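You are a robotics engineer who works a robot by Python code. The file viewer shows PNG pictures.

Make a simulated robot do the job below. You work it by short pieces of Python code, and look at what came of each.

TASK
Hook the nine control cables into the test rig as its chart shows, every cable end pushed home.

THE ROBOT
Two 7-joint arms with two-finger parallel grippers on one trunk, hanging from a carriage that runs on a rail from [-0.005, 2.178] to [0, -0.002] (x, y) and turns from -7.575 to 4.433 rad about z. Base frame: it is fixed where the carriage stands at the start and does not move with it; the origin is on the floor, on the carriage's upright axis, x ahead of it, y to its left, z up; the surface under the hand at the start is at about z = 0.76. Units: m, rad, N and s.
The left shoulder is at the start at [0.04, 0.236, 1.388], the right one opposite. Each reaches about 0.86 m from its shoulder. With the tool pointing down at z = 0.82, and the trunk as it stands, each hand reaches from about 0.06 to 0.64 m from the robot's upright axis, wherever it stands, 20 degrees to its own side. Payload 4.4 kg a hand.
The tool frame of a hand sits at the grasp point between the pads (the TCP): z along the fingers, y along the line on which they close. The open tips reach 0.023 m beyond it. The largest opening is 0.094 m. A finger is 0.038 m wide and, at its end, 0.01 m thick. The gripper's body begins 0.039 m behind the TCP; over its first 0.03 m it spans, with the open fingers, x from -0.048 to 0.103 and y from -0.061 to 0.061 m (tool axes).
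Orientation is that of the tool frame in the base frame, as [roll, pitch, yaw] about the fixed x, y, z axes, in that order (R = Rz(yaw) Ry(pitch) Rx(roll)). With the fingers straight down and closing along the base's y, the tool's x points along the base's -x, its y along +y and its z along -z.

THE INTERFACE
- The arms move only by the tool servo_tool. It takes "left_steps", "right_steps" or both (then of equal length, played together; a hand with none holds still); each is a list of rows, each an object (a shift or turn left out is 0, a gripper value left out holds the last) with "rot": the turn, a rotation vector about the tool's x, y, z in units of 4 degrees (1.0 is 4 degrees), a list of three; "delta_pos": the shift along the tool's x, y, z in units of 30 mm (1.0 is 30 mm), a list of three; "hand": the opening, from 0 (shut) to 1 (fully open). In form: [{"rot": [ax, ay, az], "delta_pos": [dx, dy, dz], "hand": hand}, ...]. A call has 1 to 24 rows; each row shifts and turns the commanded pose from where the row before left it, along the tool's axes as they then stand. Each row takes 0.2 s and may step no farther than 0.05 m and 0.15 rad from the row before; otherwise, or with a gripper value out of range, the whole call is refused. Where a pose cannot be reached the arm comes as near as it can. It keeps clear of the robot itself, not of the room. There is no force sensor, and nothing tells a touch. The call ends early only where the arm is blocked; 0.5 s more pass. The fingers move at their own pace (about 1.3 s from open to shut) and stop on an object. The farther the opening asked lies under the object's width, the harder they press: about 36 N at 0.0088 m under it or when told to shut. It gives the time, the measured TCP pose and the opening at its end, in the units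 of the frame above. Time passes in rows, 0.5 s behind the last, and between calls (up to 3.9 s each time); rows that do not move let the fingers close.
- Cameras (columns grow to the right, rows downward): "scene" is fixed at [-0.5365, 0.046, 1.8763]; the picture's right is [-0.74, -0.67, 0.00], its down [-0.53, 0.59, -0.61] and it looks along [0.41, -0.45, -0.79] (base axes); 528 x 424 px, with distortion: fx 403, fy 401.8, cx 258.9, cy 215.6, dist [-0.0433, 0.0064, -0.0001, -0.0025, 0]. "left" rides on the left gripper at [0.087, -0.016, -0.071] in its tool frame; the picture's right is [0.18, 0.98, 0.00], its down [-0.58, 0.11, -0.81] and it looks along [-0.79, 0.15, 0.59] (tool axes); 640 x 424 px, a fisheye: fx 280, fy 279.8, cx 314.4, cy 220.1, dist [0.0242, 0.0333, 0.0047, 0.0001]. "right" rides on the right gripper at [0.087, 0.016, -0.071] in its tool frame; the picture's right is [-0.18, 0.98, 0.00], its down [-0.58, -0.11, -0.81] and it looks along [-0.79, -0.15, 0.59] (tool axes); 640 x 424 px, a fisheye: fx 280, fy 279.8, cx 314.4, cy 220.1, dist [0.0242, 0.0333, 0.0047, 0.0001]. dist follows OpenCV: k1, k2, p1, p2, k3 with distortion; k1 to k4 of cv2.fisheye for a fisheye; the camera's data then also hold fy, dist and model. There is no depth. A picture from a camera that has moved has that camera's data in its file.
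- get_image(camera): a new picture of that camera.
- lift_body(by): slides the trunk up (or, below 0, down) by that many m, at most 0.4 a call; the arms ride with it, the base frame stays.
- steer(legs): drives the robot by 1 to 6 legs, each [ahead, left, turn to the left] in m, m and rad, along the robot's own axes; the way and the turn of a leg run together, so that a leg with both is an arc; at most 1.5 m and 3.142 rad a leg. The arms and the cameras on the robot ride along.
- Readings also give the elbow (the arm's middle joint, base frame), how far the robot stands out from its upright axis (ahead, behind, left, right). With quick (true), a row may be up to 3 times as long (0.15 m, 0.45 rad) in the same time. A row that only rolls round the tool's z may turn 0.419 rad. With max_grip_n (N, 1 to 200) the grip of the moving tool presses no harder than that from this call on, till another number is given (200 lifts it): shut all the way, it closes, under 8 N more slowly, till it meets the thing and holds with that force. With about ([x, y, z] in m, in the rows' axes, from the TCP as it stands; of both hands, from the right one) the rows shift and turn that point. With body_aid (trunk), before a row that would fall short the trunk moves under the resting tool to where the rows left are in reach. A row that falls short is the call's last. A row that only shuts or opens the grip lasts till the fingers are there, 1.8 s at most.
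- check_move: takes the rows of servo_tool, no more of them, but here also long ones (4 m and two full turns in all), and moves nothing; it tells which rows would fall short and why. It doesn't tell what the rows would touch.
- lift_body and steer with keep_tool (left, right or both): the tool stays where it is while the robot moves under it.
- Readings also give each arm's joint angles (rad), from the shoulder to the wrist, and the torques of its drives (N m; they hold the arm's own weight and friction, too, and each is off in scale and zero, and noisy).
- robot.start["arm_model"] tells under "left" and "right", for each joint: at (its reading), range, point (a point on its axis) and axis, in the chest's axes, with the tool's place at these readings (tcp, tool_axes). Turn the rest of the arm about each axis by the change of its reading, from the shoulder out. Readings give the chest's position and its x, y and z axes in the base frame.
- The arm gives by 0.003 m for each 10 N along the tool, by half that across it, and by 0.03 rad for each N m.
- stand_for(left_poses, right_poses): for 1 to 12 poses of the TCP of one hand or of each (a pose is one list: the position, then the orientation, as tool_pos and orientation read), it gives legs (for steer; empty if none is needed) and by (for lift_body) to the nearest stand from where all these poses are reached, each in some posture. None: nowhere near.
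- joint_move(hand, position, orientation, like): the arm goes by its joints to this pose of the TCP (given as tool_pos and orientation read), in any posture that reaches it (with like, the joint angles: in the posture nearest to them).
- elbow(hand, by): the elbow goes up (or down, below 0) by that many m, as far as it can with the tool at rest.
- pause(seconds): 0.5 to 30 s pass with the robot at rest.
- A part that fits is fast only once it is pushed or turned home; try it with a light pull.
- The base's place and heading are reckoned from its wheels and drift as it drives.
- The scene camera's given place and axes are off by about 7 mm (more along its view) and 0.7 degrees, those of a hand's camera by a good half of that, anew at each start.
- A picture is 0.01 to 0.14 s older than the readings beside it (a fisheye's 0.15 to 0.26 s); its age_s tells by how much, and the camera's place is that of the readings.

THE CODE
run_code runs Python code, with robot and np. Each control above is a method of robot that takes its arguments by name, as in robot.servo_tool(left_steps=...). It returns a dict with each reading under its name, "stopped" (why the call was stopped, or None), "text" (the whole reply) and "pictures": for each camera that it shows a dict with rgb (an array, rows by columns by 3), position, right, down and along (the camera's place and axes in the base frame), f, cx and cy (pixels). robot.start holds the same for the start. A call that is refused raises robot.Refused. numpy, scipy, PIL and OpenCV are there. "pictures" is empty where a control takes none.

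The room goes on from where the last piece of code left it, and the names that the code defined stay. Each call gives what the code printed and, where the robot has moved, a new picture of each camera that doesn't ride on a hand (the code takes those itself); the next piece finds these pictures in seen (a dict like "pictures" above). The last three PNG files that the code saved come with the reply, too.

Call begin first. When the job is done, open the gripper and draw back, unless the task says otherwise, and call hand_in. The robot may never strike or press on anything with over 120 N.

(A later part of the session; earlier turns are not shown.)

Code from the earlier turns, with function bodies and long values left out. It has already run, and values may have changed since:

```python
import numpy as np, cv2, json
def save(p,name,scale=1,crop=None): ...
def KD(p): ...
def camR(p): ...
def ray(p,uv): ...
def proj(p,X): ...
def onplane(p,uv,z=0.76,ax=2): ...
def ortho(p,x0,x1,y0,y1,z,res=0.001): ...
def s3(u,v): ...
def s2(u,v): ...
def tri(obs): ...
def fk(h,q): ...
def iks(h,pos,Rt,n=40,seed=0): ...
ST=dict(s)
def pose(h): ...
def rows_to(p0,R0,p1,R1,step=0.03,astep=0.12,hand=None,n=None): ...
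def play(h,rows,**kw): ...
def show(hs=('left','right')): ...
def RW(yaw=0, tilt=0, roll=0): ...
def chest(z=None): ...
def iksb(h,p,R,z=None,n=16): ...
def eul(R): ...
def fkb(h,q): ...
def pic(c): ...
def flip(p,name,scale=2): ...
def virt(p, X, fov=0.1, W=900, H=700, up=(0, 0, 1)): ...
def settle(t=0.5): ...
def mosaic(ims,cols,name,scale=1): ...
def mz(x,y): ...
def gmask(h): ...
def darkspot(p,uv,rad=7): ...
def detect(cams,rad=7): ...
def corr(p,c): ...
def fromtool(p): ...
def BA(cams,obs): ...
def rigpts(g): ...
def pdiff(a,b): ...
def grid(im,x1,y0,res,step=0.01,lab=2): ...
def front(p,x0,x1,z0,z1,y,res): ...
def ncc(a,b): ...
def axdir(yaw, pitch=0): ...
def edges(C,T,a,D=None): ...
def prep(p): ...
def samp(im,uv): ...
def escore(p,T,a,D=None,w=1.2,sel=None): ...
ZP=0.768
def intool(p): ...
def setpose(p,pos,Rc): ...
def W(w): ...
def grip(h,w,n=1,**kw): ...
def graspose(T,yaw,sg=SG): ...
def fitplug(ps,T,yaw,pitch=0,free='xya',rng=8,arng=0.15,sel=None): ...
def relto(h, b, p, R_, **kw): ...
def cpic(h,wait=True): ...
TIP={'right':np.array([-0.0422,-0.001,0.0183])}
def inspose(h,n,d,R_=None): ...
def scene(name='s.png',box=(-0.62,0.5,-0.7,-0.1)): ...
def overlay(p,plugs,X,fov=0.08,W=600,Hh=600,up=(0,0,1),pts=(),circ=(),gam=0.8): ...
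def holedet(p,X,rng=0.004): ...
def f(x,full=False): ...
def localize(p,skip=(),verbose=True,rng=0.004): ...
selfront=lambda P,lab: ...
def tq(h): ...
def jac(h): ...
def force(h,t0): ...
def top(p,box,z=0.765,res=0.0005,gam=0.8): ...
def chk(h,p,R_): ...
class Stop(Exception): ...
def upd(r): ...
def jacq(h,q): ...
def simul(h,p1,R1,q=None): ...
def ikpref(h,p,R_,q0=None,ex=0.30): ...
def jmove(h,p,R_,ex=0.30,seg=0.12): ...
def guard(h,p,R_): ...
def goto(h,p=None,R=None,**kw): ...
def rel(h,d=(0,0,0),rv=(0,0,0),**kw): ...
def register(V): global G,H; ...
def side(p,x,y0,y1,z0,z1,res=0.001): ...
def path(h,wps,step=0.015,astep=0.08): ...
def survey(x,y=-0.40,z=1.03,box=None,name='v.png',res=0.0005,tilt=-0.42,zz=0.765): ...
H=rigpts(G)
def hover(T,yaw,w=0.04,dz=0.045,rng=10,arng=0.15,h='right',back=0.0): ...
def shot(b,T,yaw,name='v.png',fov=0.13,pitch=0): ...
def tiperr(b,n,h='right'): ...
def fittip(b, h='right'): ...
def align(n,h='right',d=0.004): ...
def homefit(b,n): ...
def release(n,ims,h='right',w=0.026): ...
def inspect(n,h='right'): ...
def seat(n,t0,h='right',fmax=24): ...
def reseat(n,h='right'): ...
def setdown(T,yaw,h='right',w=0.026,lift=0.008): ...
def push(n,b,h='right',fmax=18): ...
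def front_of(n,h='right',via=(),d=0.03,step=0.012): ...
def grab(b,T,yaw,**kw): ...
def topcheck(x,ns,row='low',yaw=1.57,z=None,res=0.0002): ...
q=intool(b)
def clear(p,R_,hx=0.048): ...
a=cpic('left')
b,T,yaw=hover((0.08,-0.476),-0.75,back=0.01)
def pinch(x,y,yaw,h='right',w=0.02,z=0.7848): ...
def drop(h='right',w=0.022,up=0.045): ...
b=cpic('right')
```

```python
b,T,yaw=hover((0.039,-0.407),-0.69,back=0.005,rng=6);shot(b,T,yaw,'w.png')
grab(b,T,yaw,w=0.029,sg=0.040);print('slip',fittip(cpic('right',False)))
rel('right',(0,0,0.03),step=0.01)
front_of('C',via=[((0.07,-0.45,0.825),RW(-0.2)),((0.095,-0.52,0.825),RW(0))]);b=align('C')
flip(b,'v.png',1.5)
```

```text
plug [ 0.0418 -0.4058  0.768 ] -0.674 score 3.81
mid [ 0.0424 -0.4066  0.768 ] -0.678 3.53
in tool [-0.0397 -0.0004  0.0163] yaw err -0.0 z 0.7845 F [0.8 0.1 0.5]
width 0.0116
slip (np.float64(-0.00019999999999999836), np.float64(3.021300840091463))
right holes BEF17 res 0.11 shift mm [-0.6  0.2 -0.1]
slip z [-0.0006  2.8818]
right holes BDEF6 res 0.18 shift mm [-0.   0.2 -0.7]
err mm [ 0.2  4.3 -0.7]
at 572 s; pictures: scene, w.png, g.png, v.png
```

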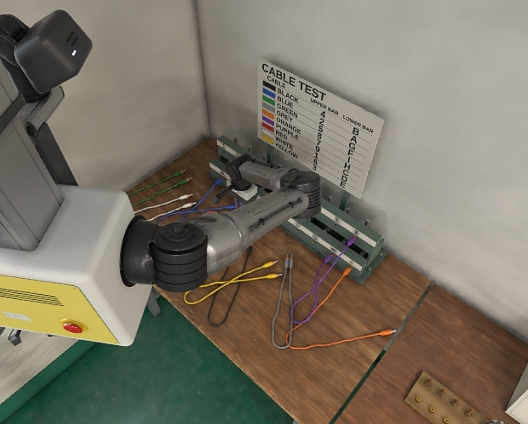

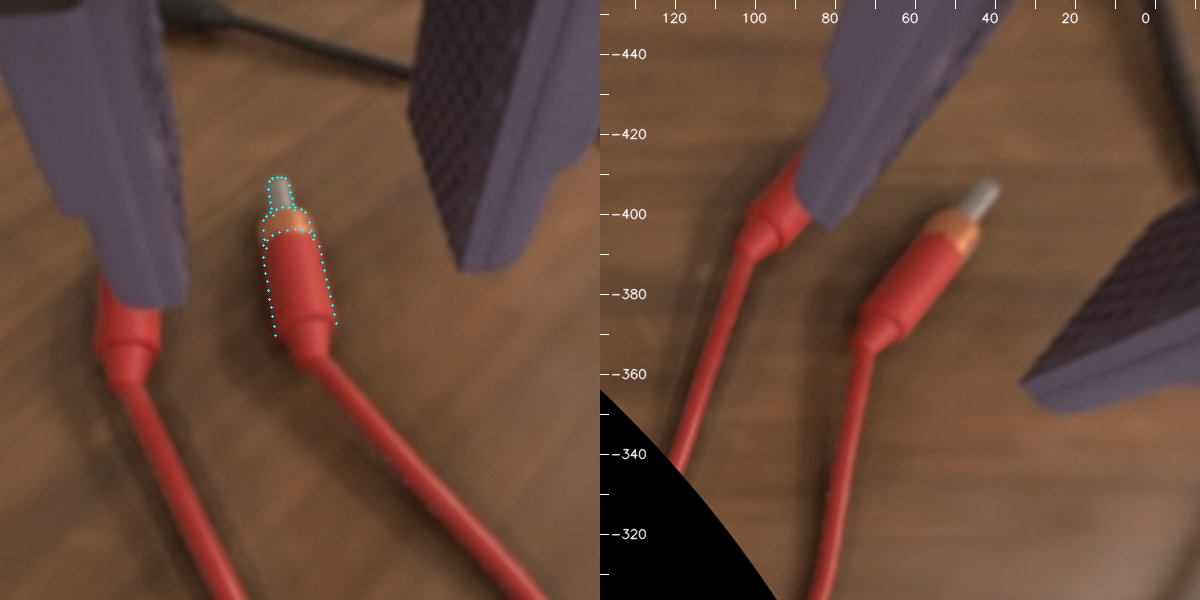

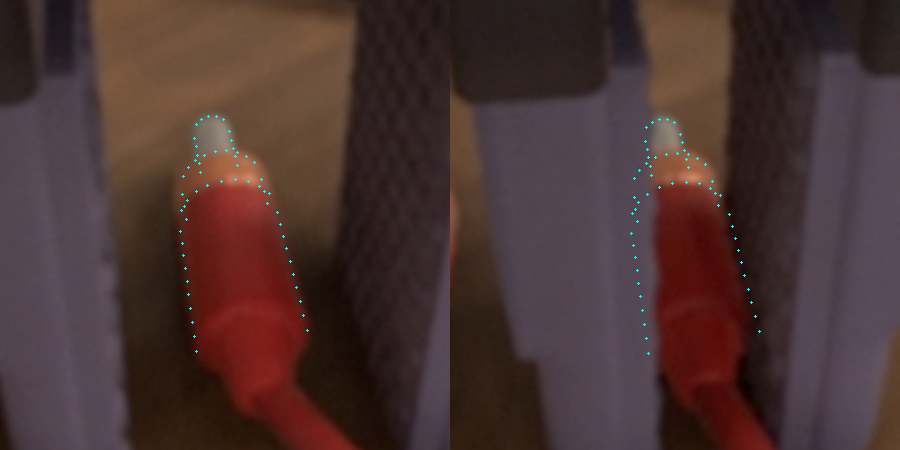

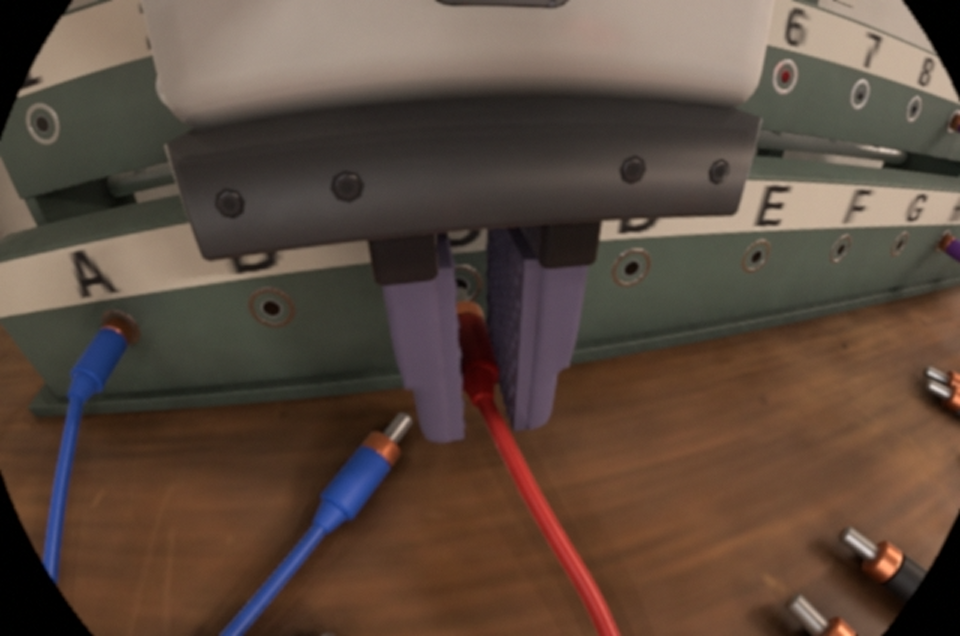

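```python
def push(n,b,h='right',fmax=18):
    t0=tq(h);y=tiperr(b,n,h)[1];ims=[overlay(b,[(b['tp']+b['tR']@TIP[h],-b['tR'][:,0])],H[n],0.045,400,400,circ=[H[n]])]
    def look():
        b=localize(cpic(h),skip=n,verbose=False,rng=0.007);e=tiperr(b,n,h);F=force(h,t0);print('  tip',(e*1000).round(1),'F',F.round(1));return b,e,F
    rel(h,(0,-(y+0.007),0.0003),step=0.0015);b,e,F=look();ims.append(overlay(b,[],H[n],0.045,400,400))
    if e[1]>-0.003 or -F[1]>12:
        rel(h,(0,0.012,0),step=0.003);mosaic(ims,2,'i.png');raise Stop('pin did not enter')
    rel(h,(0,-0.0125,0.0015),step=0.0015);b,e,F=look();tot=0.005;up=0.0015
    while tot<0.0135:
        e0=e;rel(h,(0,-0.002,0.0006),step=0.001);tot+=0.002;up+=0.0006;b,e,F=look()
        if (-F[1]>fmax and e[1]<-0.0128 and e0[1]-e[1]<0.0006) or -F[1]>32: break
    ims.append(overlay(b,[],H[n],0.045,400,400));print('slip',np.round(fittip(b,h),4))
    rel(h,(0,tot-0.001,-up*0.7),step=0.002);b,e,F=look()
    if e[1]>-0.0125: mosaic(ims,3,'i.png');raise Stop('not home')
    return ims
ims=push('C',b);release('C',ims)
b=survey(0.12,y=-0.43,z=1.02,box=(-0.12,0.38,-0.66,-0.24))
```

```text
tip [-0.1 -2.  -0.5] F [ 0.6 -3.5 -2.6]
Traceback (most recent call last):
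  File "code79", line 17, in <module>
    ims=push('C',b);release('C',ims)
  File "code79", line 8, in push
    rel(h,(0,0.012,0),step=0.003);mosaic(ims,2,'i.png');raise Stop('pin did not enter')
                                                        ^^^^^^^^^^^^^^^^^^^^^^^^^^^^^^^
Stop: pin did not enter
at 575 s; pictures: scene, i.png
```

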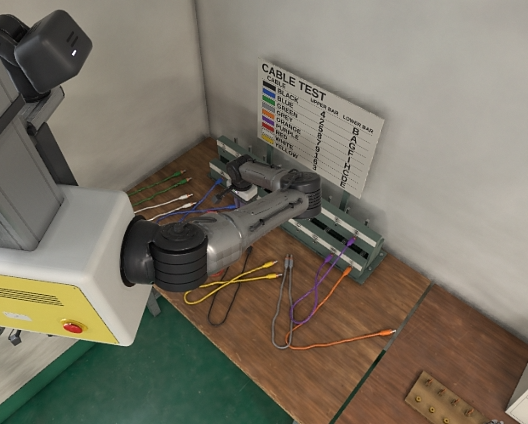

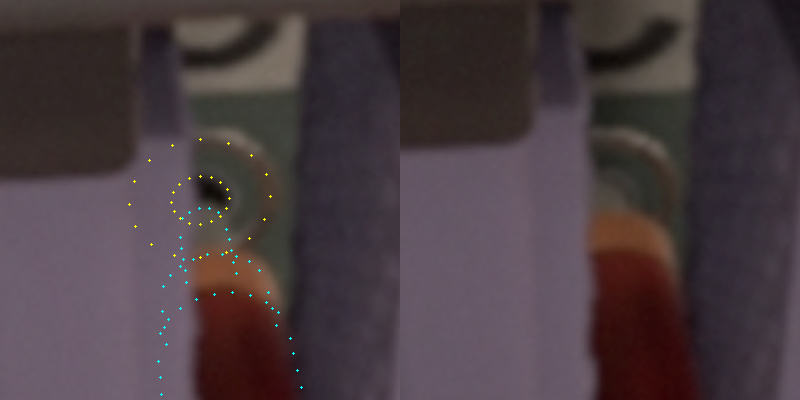

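```python
def push(n,b,h='right',fmax=18):
    t0=tq(h);y=tiperr(b,n,h)[1];ims=[overlay(b,[(b['tp']+b['tR']@TIP[h],-b['tR'][:,0])],H[n],0.045,400,400,circ=[H[n]])]
    def look():
        b=localize(cpic(h),skip=n,verbose=False,rng=0.007);e=tiperr(b,n,h);F=force(h,t0);print('  tip',(e*1000).round(1),'F',F.round(1));return b,e,F
    rel(h,(0,-(y+0.007),0.0003),step=0.0015);b,e,F=look();c=0.007
    while e[1]>-0.004 and -F[1]<12 and c<0.0115:
        rel(h,(0,-0.0025,0.0003),step=0.001);c+=0.0025;b,e,F=look()
    ims.append(overlay(b,[],H[n],0.045,400,400))
    if e[1]>-0.004:
        rel(h,(0,c+0.005,0),step=0.003);mosaic(ims,2,'i.png');raise Stop('pin did not enter')
    rel(h,(0,-(0.0195-c),0.0015),step=0.0015);b,e,F=look();tot=0.005;up=0.0015
    while tot<0.0135:
        e0=e;rel(h,(0,-0.002,0.0006),step=0.001);tot+=0.002;up+=0.0006;b,e,F=look()
        if (-F[1]>fmax and e[1]<-0.0128 and e0[1]-e[1]<0.0006) or -F[1]>32: break
    ims.append(overlay(b,[],H[n],0.045,400,400));print('slip',np.round(fittip(b,h),4))
    rel(h,(0,tot-0.001,-up*0.7),step=0.002);b,e,F=look()
    if e[1]>-0.0125: mosaic(ims,3,'i.png');raise Stop('not home')
    return ims
b=align('C');ims=push('C',b);release('C',ims)
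b=survey(0.12,y=-0.43,z=1.02,box=(-0.12,0.38,-0.66,-0.24))
```

```text
right holes BDEFG6 res 0.21 shift mm [ 0.6  0.2 -0.1]
slip z [-0.0014  2.894 ]
right holes BDEF167 res 0.14 shift mm [-0.8 -0.1  0.6]
err mm [0.9 3.8 1.6]
err mm [ 0.7  3.8 -0.6]
err mm [ 0.2  4.8 -0.6]
  tip [-0.2 -5.9 -0.6] F [-0.2 -4.5 -1.8]
  tip [ -0.2 -12.4  -0.6] F [  2.3 -15.7  -4.1]
  tip [ -0.2 -12.4  -0.6] F [  3.6 -18.6  -3.9]
  tip [ -0.2 -12.4  -0.6] F [  3.1 -23.2  -3.7]
  tip [ -0.2 -12.5  -0.6] F [  4.5 -26.4  -3. ]
  tip [ -0.2 -12.7  -0.8] F [  3.7 -29.4  -2.7]
  tip [ -0.2 -13.6  -0.9] F [  2.6 -30.   -2.2]
slip [-0.0002  2.2154]
  tip [ -0.2 -13.5  -0.8] F [ 1.4 -9.6 -2.8]
C depth by picture (np.float64(12.6), np.float64(3.38))
at 601 s; pictures: scene, i.png, v.png
```

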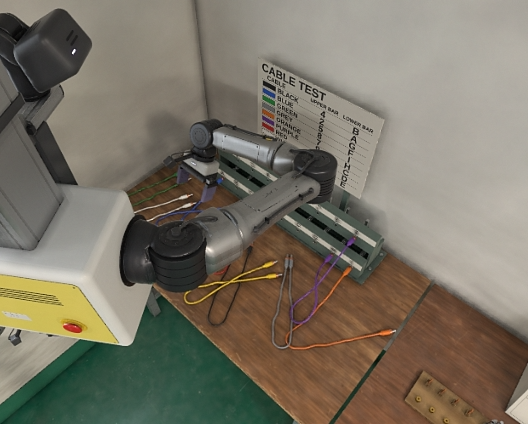

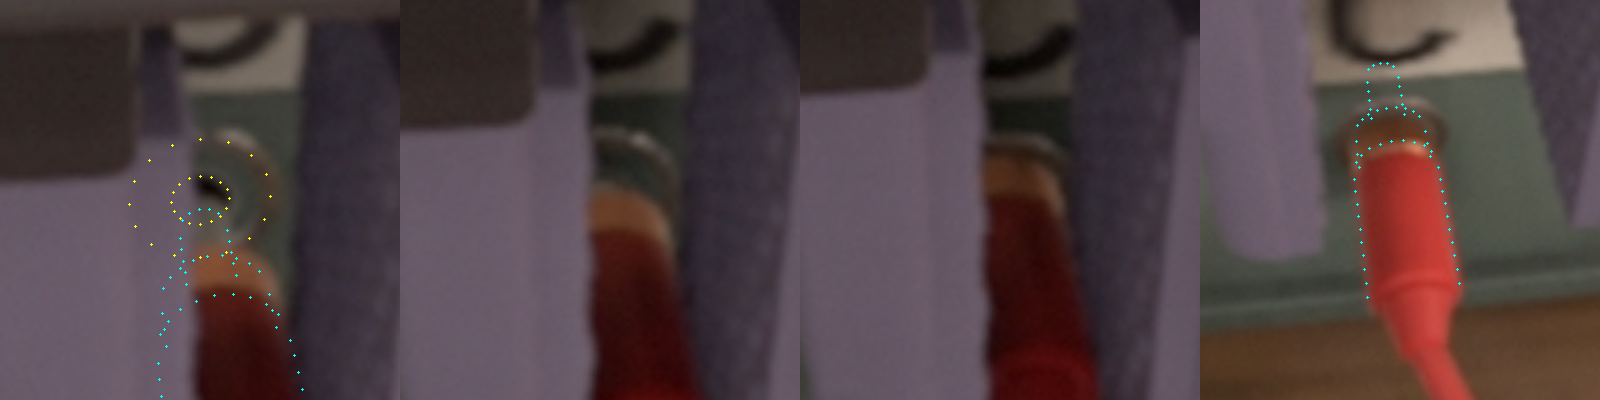

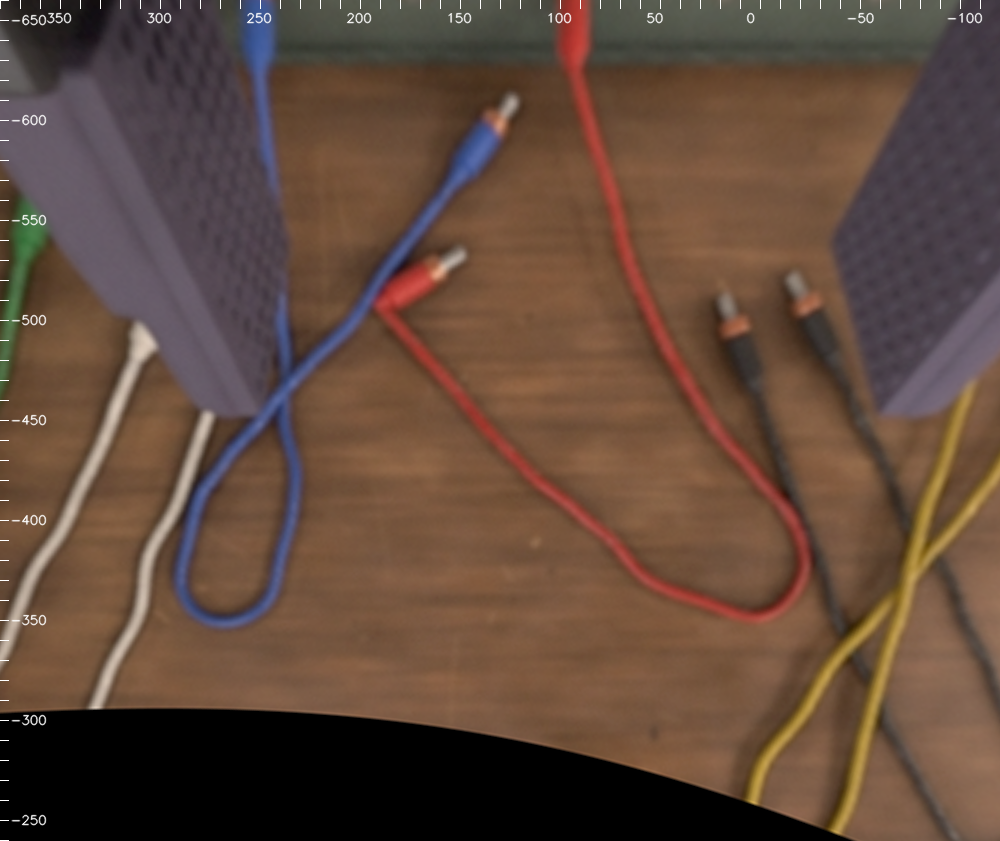

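```python
goto('right',(0.15,-0.45,0.84),RW(0.7),hand=W(0.03));b=cpic('right');save(top(b,(0.07,0.25,-0.58,-0.40),0.765,0.0003),'w.png')
```

```text
at 603 s; pictures: scene, w.png
```

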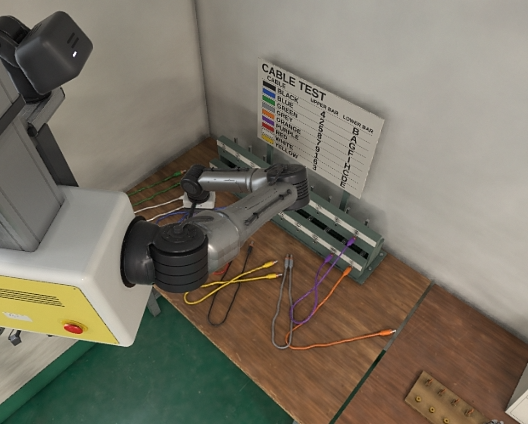

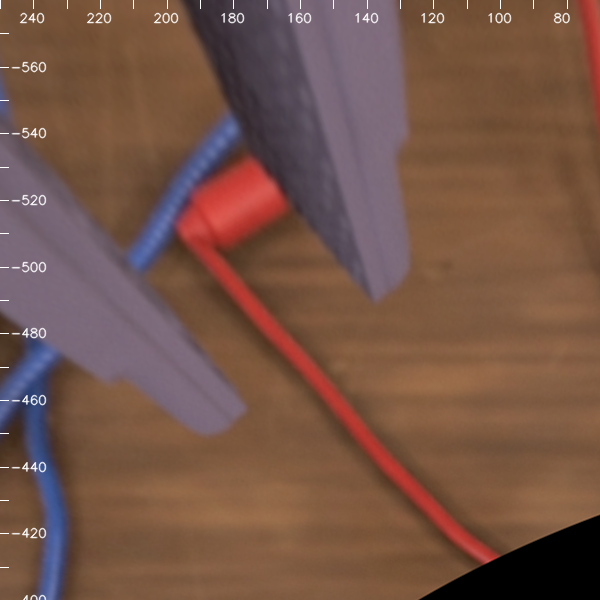

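```python
pinch(0.162,-0.474,0.72);rel('right',(0,0,0.0015))
path('right',[((0.115,-0.41,0.7858),RW(0.6))],step=0.008);drop()
goto('right',(0.13,-0.41,0.85),RW(0.2),hand=W(0.06));b=cpic('right');save(top(b,(0.04,0.24,-0.56,-0.36),ZP,0.0003),'w.png')
```

```text
pinch width 0.0037
at 615 s; pictures: scene, w.png
```

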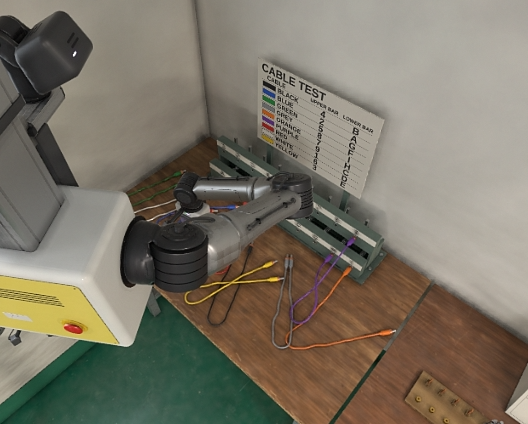

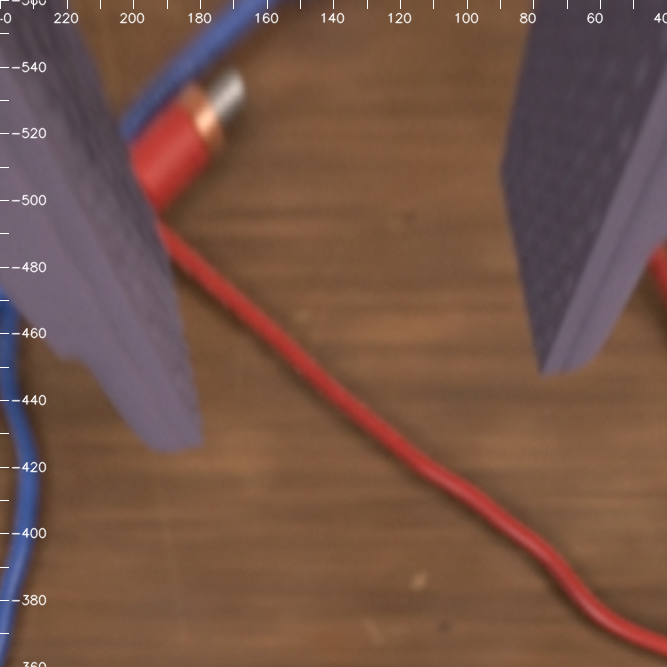

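```python
goto('right',(0.18,-0.50,0.85),RW(-0.4),hand=W(0.04))
b,T,yaw=hover((0.168,-0.536),-0.72,back=0.0,rng=6);shot(b,T,yaw,'w.png')
```

```text
plug [ 0.1685 -0.5367  0.768 ] -0.774 score 3.98
at 618 s; pictures: scene, w.png
```

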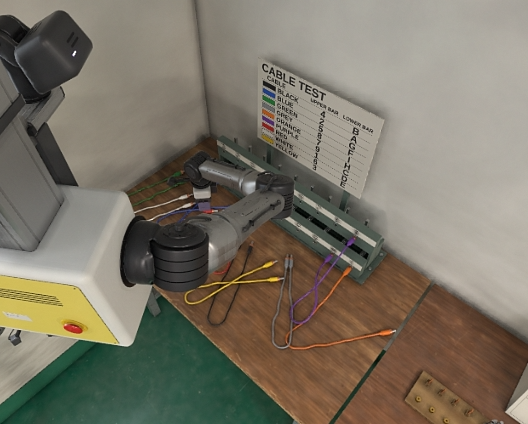

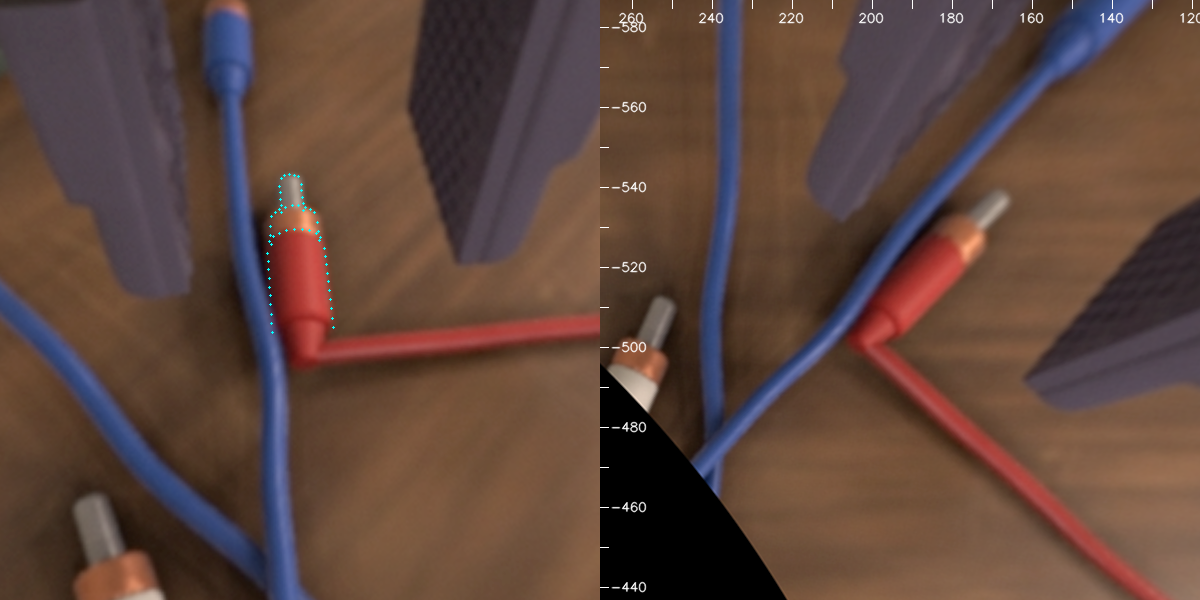

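```python
p,R_=graspose(T,yaw,0.0265);relto('right',b,p+[0,0,0.025],R_,hand=W(0.019));b=cpic('right')
T,yaw,_,sc=fitplug(b,T,yaw,rng=2,arng=0);p,R_=graspose(T,yaw,0.0265);relto('right',b,p+[0,0,0.0055],R_,step=0.005);b1=cpic('right')
rel('right',-R_[:,1]*0.024,step=0.004);b2=cpic('right');relto('right',b2,p-R_[:,1]*0.024,R_,step=0.003);b3=cpic('right')
mosaic([overlay(intool(q),[],(-0.01,0,0.018),0.08,500,500,(0,0,-1)) for q in (b1,b2,b3)],3,'v.png')
```

```text
at 625 s; pictures: scene, v.png
```

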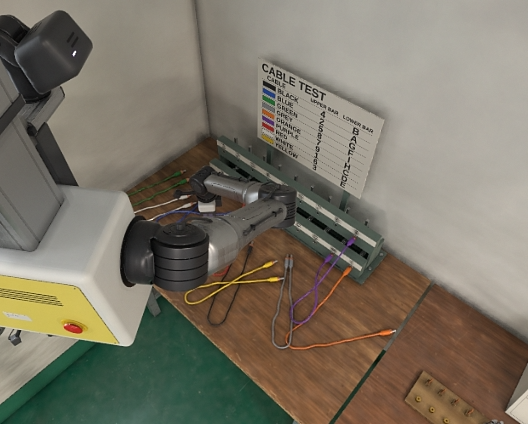

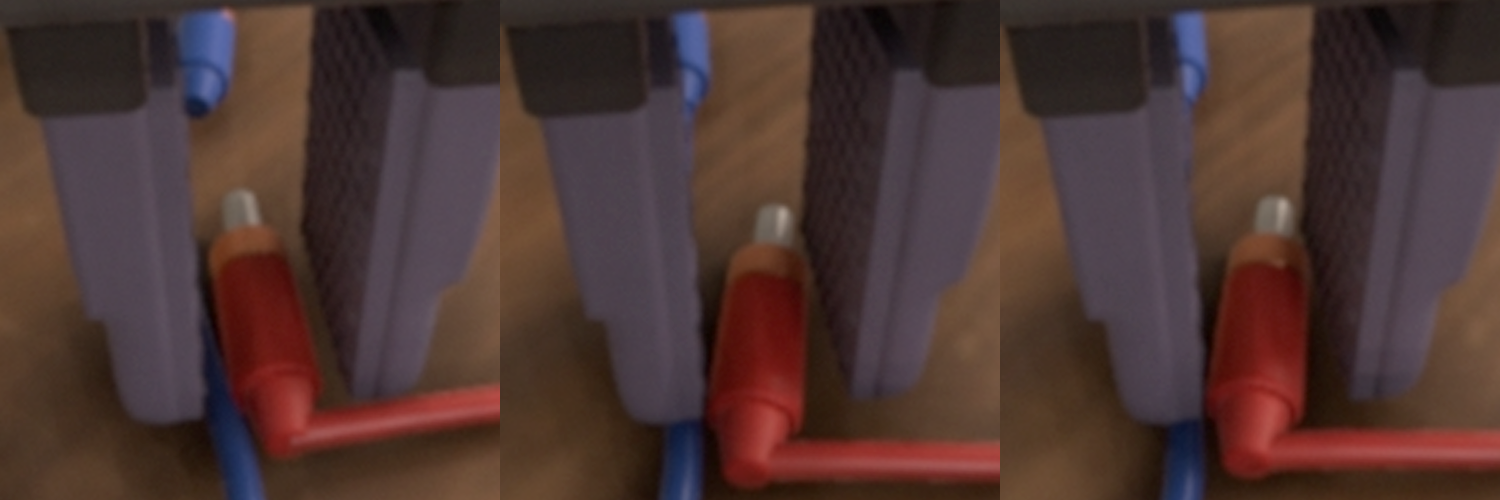

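```python
print(b1['tp'],b2['tp'],b3['tp'],p)
rel('right',(0,0,0.0075),step=0.003);settle(1);b4=cpic('right');print(b4['tp'])
mosaic([overlay(intool(q),[],(-0.01,0,0.018),0.12,600,600,(0,0,-1)) for q in (b4,)],1,'v.png')
```

```text
[ 0.1869 -0.5185  0.7904] [ 0.1694 -0.5001  0.7892] [ 0.1706 -0.5004  0.7876] [ 0.1876 -0.517   0.7855]
[ 0.1703 -0.5006  0.7941]
at 628 s; pictures: scene, v.png
```

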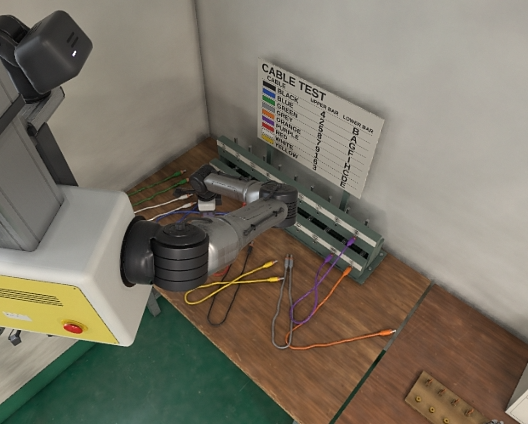

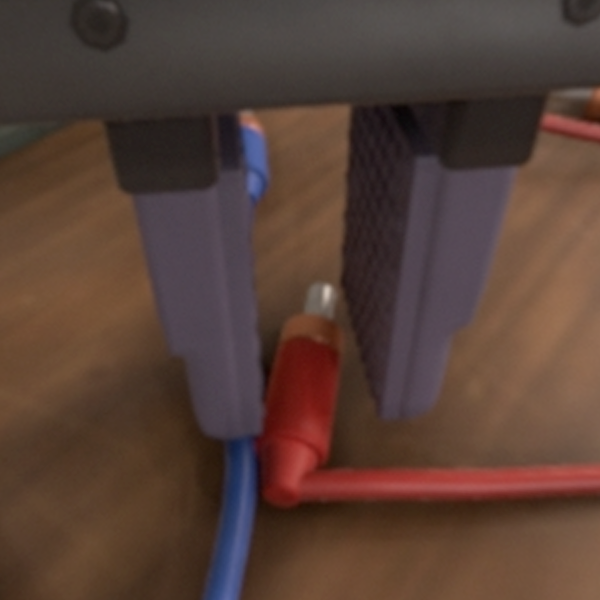

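```python
rel('right',(0,0,0.06),step=0.015)
upd(robot.lift_body(by=0.18))
jmove('left',pose('left')[0],RW(-0.3,0.75));show()
goto('right',(0.17,-0.22,0.90),RW(1.27),hand=W(0.0135))
a=cpic('left');tp,tR=pose('right');print(a['position'],tp,tR[:,1])
xs=np.arange(-0.09,0.14,0.0003);zs=np.arange(-0.2,0.04,0.0003);XX,ZZ=np.meshgrid(xs,zs)
uv=proj(a,np.c_[XX.ravel(),np.zeros(XX.size),ZZ.ravel()]@tR.T+tp).reshape(*XX.shape,2).astype(np.float32)
im=cv2.remap(a['rgb'],uv[...,0],uv[...,1],cv2.INTER_CUBIC)
for x in np.arange(-0.08,0.14,0.02): u=int((x+0.09)/0.0003);cv2.line(im,(u,780),(u,800),(255,255,0));cv2.putText(im,'%d'%round(x*1000),(u-10,775),0,0.45,(255,255,0))
for z in np.arange(-0.18,0.04,0.02): v=int((z+0.2)/0.0003);cv2.line(im,(0,v),(15,v),(255,255,0));cv2.putText(im,'%d'%round(z*1000),(18,v+4),0,0.45,(255,255,0))
save(im,'v.png')
```

```text
left [0.2611 0.0629 0.8905] [-3.139  0.745  1.27 ] w 0.0942 q [-0.949  0.236  0.113  1.976  1.168 -0.752 -1.501] elb [0.1347 0.3828 1.1977]
right [ 0.1724 -0.5013  1.0352] [-3.138  0.001  0.801] w 0.0189 q [ 1.129  0.55  -1.611  1.581  1.182 -1.316  2.457] elb [-0.1428 -0.5083  1.2926]
t 633.1 base [-0.0015, 0.0044, -0.976] chest [-0.0003, 0.002, 1.4377] out [0.565, 0.311, 0.403, 0.473]
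[0.2801 0.1748 0.8853] [ 0.1684 -0.2202  0.8984] [ 0.2989  0.9543 -0.0026]
at 637 s; pictures: scene, v.png
```

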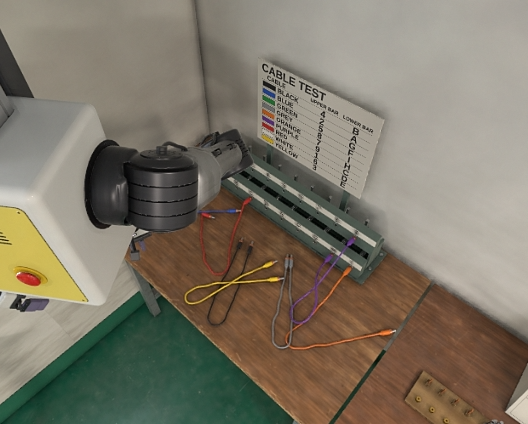

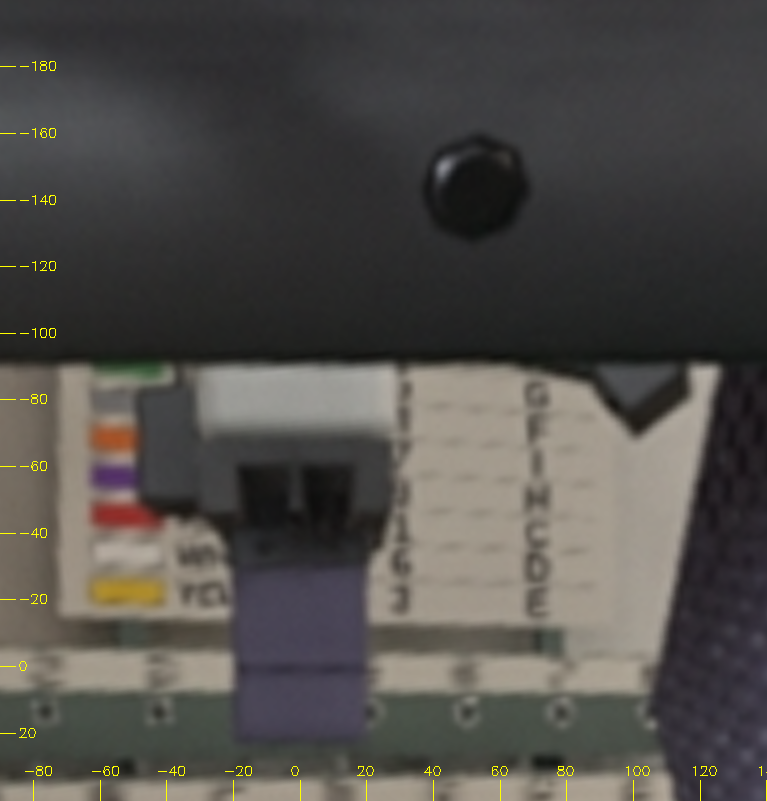

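```python
goto('right',(0.17,-0.22,0.86),RW(2.0));goto('right',(0.19,-0.20,0.86),RW(2.6))
a=cpic('left');tp,tR=pose('right')
ys=np.arange(-0.09,0.09,0.0003);zs=np.arange(-0.14,0.04,0.0003);YY,ZZ=np.meshgrid(ys,zs)
uv=proj(a,np.c_[np.full(YY.size,-0.045),YY.ravel(),ZZ.ravel()]@tR.T+tp).reshape(*YY.shape,2).astype(np.float32)
im=cv2.remap(a['rgb'],uv[...,0],uv[...,1],cv2.INTER_CUBIC);im=(255*(im/255.)**0.6).astype(np.uint8)
for x in np.arange(-0.08,0.09,0.02): u=int((x+0.09)/0.0003);cv2.line(im,(u,580),(u,600),(255,255,0));cv2.putText(im,'%d'%round(x*1000),(u-10,575),0,0.45,(255,255,0))
for z in np.arange(-0.12,0.04,0.02): v=int((z+0.14)/0.0003);cv2.line(im,(0,v),(15,v),(255,255,0));cv2.putText(im,'%d'%round(z*1000),(18,v+4),0,0.45,(255,255,0))
save(im,'v.png');goto('right',(0.17,-0.25,0.93),RW(1.3));goto('right',(0.15,-0.38,1.0),RW(0))
b=survey(0.12,y=-0.43,z=1.02,box=(-0.12,0.38,-0.66,-0.24),name='w.png')
```

```text
at 648 s; pictures: scene, v.png, w.png
```

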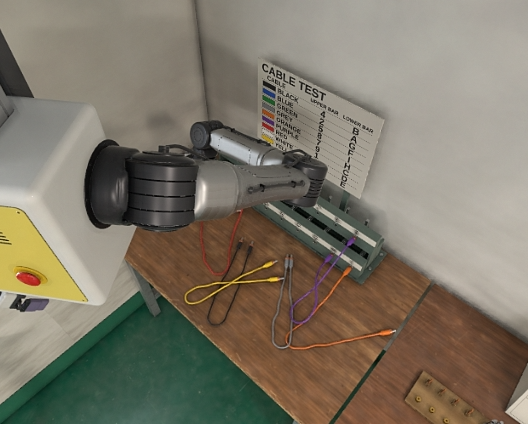

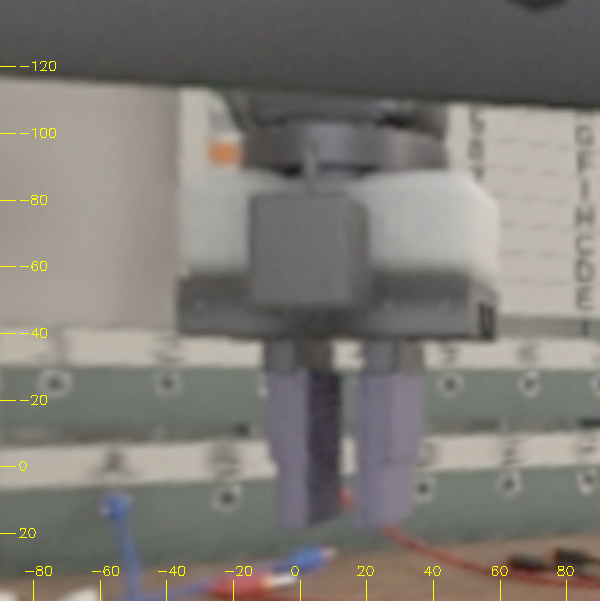

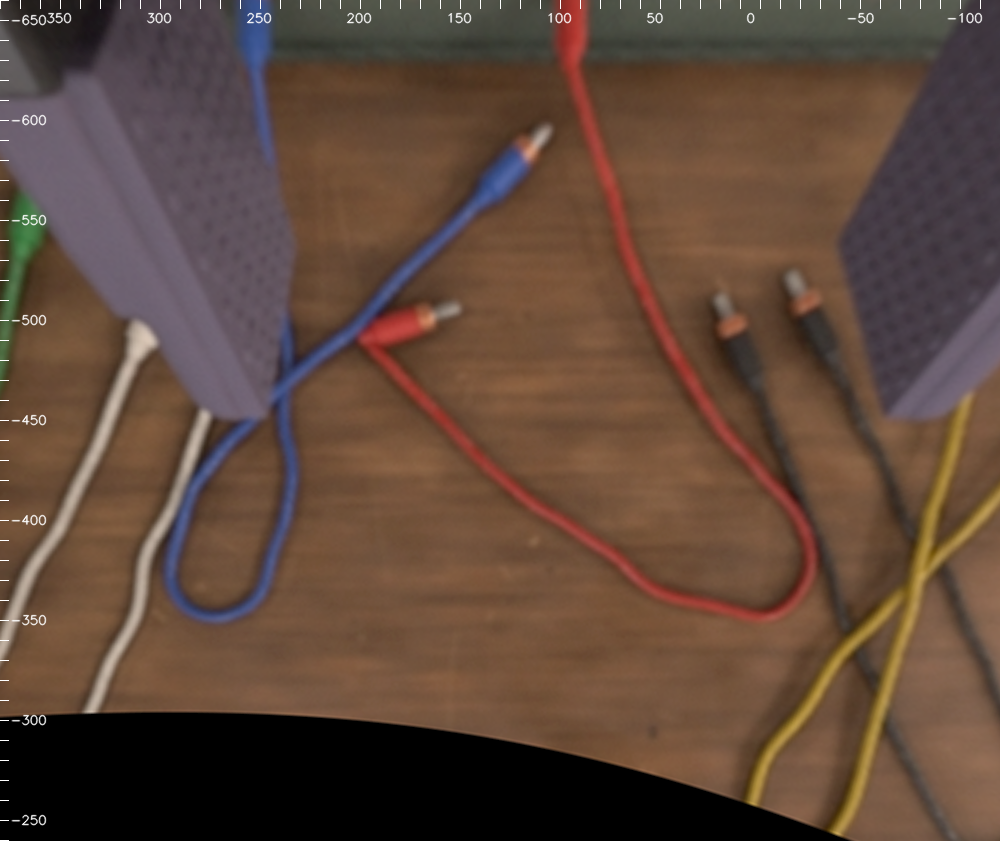

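```python
upd(robot.lift_body(by=-0.16,keep_tool='right'))
goto('right',(0.135,-0.53,0.90),RW(-0.5),hand=W(0.04))
b,T,yaw=hover((0.111,-0.597),-0.75,back=0.01,rng=8,w=0.032);shot(b,T,yaw,'w.png')
```

```text
plug [ 0.1068 -0.5954  0.768 ] -0.769 score 4.13
at 656 s; pictures: scene, w.png
```

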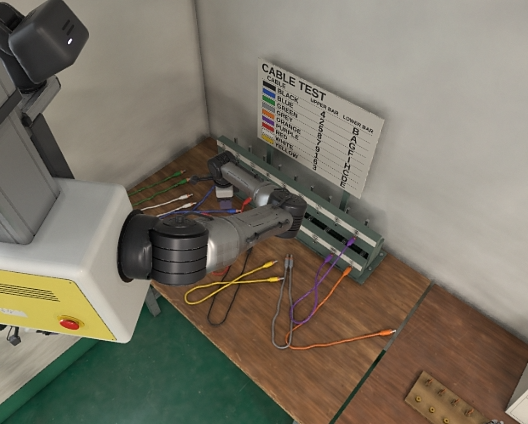

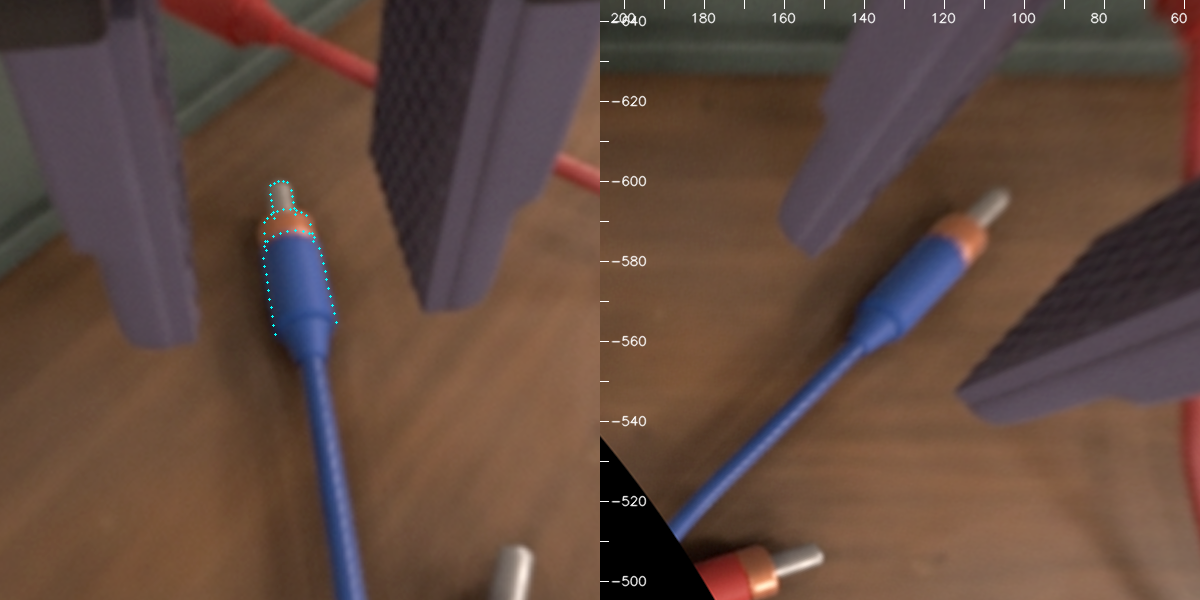

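```python
def align(n,h='right',d=0.004):
    b=localize(cpic(h),skip=n,rng=0.007);sl,sc=fittip(b,h);print('slip z',round(sl,4),round(sc,2))
    if abs(sl)>0.0025: raise Stop('plug slipped in the grip')
    TIP[h][0]+=sl*1.35
    p,R_=inspose(h,n,0.012);relto(h,b,p,R_,step=0.008)
    b=localize(cpic(h),skip=n,verbose=False,rng=0.007);p,R_=inspose(h,n,d);relto(h,b,p,R_,step=0.003)
    for i in range(3):
        b=localize(cpic(h),skip=n,verbose=(i==0),rng=0.007);e=tiperr(b,n,h);print('err mm',(e*1000).round(1))
        if np.hypot(e[0],e[2])<0.0009 or i==2: break
        rel(h,(-e[0],0,-e[2]))
    if np.hypot(e[0],e[2])>0.0016 or not 0<e[1]<0.008: raise Stop('not aligned')
    return b
grab(b,T,yaw);rel('right',(0.005,0.01,0.04),step=0.01)
front_of('2',via=[((0.18,-0.55,0.88),RW(-0.3)),((0.204,-0.57,0.905),RW(0))]);b=align('2')
ims=push('2',b);release('2',ims)
goto('right',(0.17,-0.47,0.90),RW(-0.3),hand=W(0.07));b=cpic('right');save(top(b,(0.06,0.3,-0.62,-0.40),ZP,0.0003),'w.png')
```

```text
mid [ 0.106  -0.5953  0.768 ] -0.763 3.36
in tool [-0.0425 -0.0005  0.0164] yaw err -0.005 z 0.7847 F [-1.   0.4  1.1]
width 0.0115
right holes BD145 res 0.14 shift mm [-1.6  0.1  0.4]
slip z 0.0004 3.17
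right holes BD1345 res 0.13 shift mm [-0.6  0.8 -0.7]
err mm [ 1.3  3.  -0.6]
err mm [1.2 3.2 0.5]
err mm [-0.3  3.   0.2]
  tip [-0.2 -5.2 -0.1] F [ 0.7 -3.7 -2.6]
  tip [ -0.2 -12.7  -0.1] F [  4.2 -13.4  -4.1]
  tip [ -0.2 -12.7  -0.2] F [  3.7 -17.7  -4.9]
  tip [ -0.1 -12.8  -0.3] F [  4.8 -22.6  -4.6]
  tip [ -0.1 -13.1  -0.6] F [  7.7 -26.1  -6.5]
slip [0.0002 2.4846]
  tip [ -0.2 -12.9  -0.4] F [ 0.3 -3.4  0.6]
2 depth by picture (np.float64(12.6), np.float64(4.8))
at 691 s; pictures: scene, g.png, i.png, w.png
```

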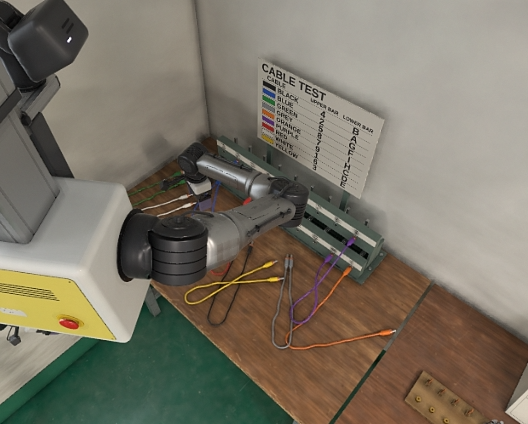

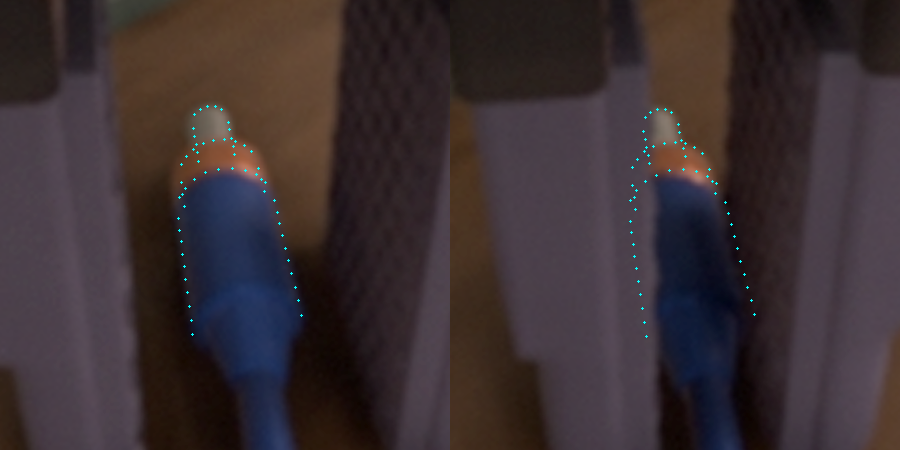

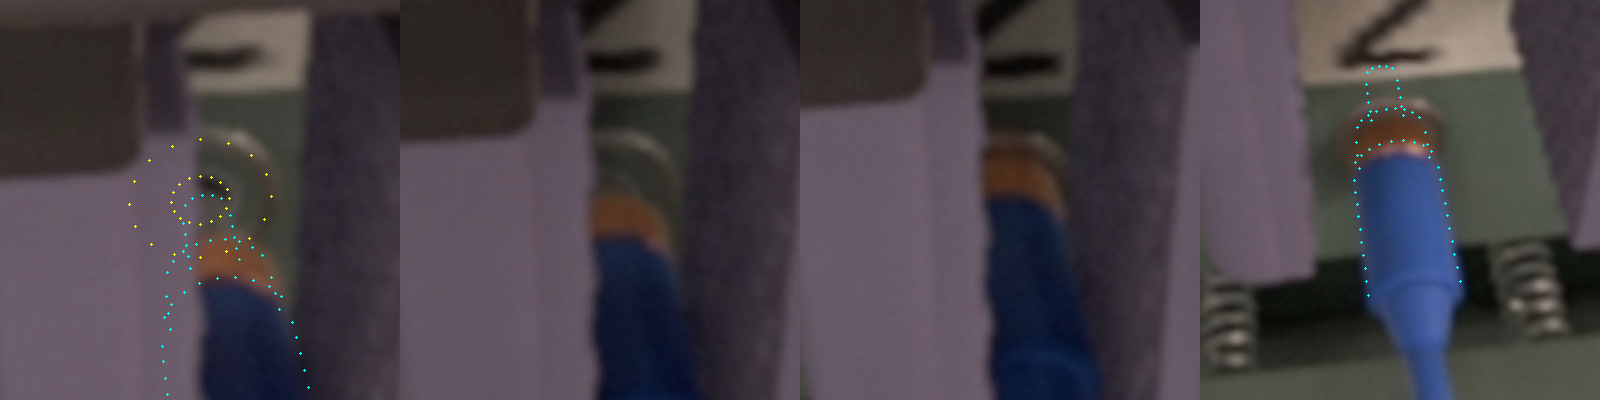

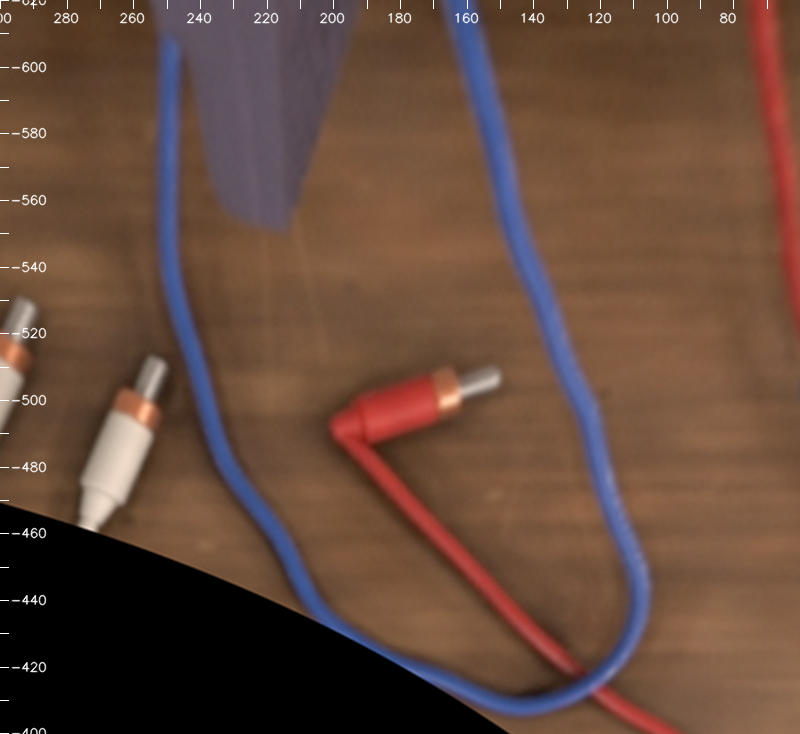

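```python
goto('right',(0.168,-0.455,0.86),RW(0.72),hand=W(0.02));b=cpic('right');save(top(b,(0.10,0.26,-0.56,-0.40),0.765,0.0003),'w.png')
```

```text
at 693 s; pictures: scene, w.png
```

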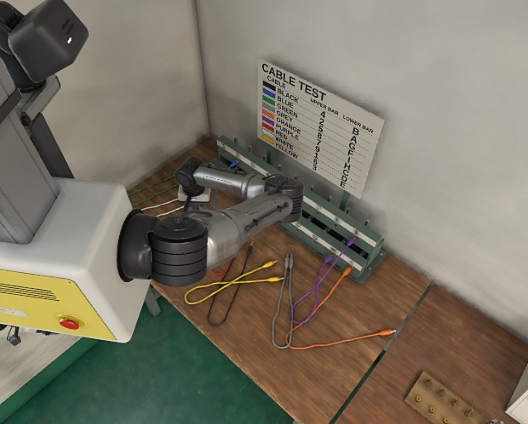

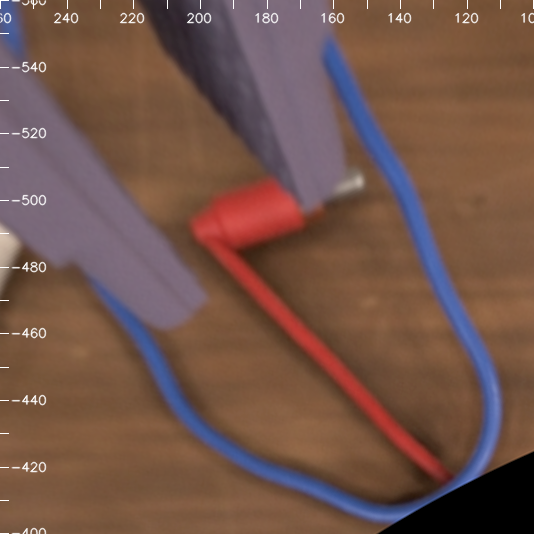

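```python
pinch(0.1705,-0.46,0.76);p0=pose('right')[0].copy();p0[2]=0.7853
path('right',[(p0+[0,0,0.06],RW(0.76))],step=0.008);settle(1)
path('right',[(p0+[0.015,-0.047,0.06],RW(0.76))],step=0.006);settle(2);b1=cpic('right')
d=np.array([0.015,-0.047,0])
path('right',[(p0+d*(1-np.sin(a))+[0,0,0.046*np.cos(a)],RW(0.76)) for a in np.linspace(0,np.pi/2,7)],step=0.005);b2=cpic('right')
drop(up=0.06)
goto('right',(0.195,-0.47,0.86),RW(0.3),hand=W(0.05));b=cpic('right')
mosaic([b1,b2],2,'v.png');save(top(b,(0.10,0.28,-0.58,-0.40),ZP,0.0003),'w.png')
```

```text
pinch width 0.0039
at 715 s; pictures: scene, v.png, w.png
```

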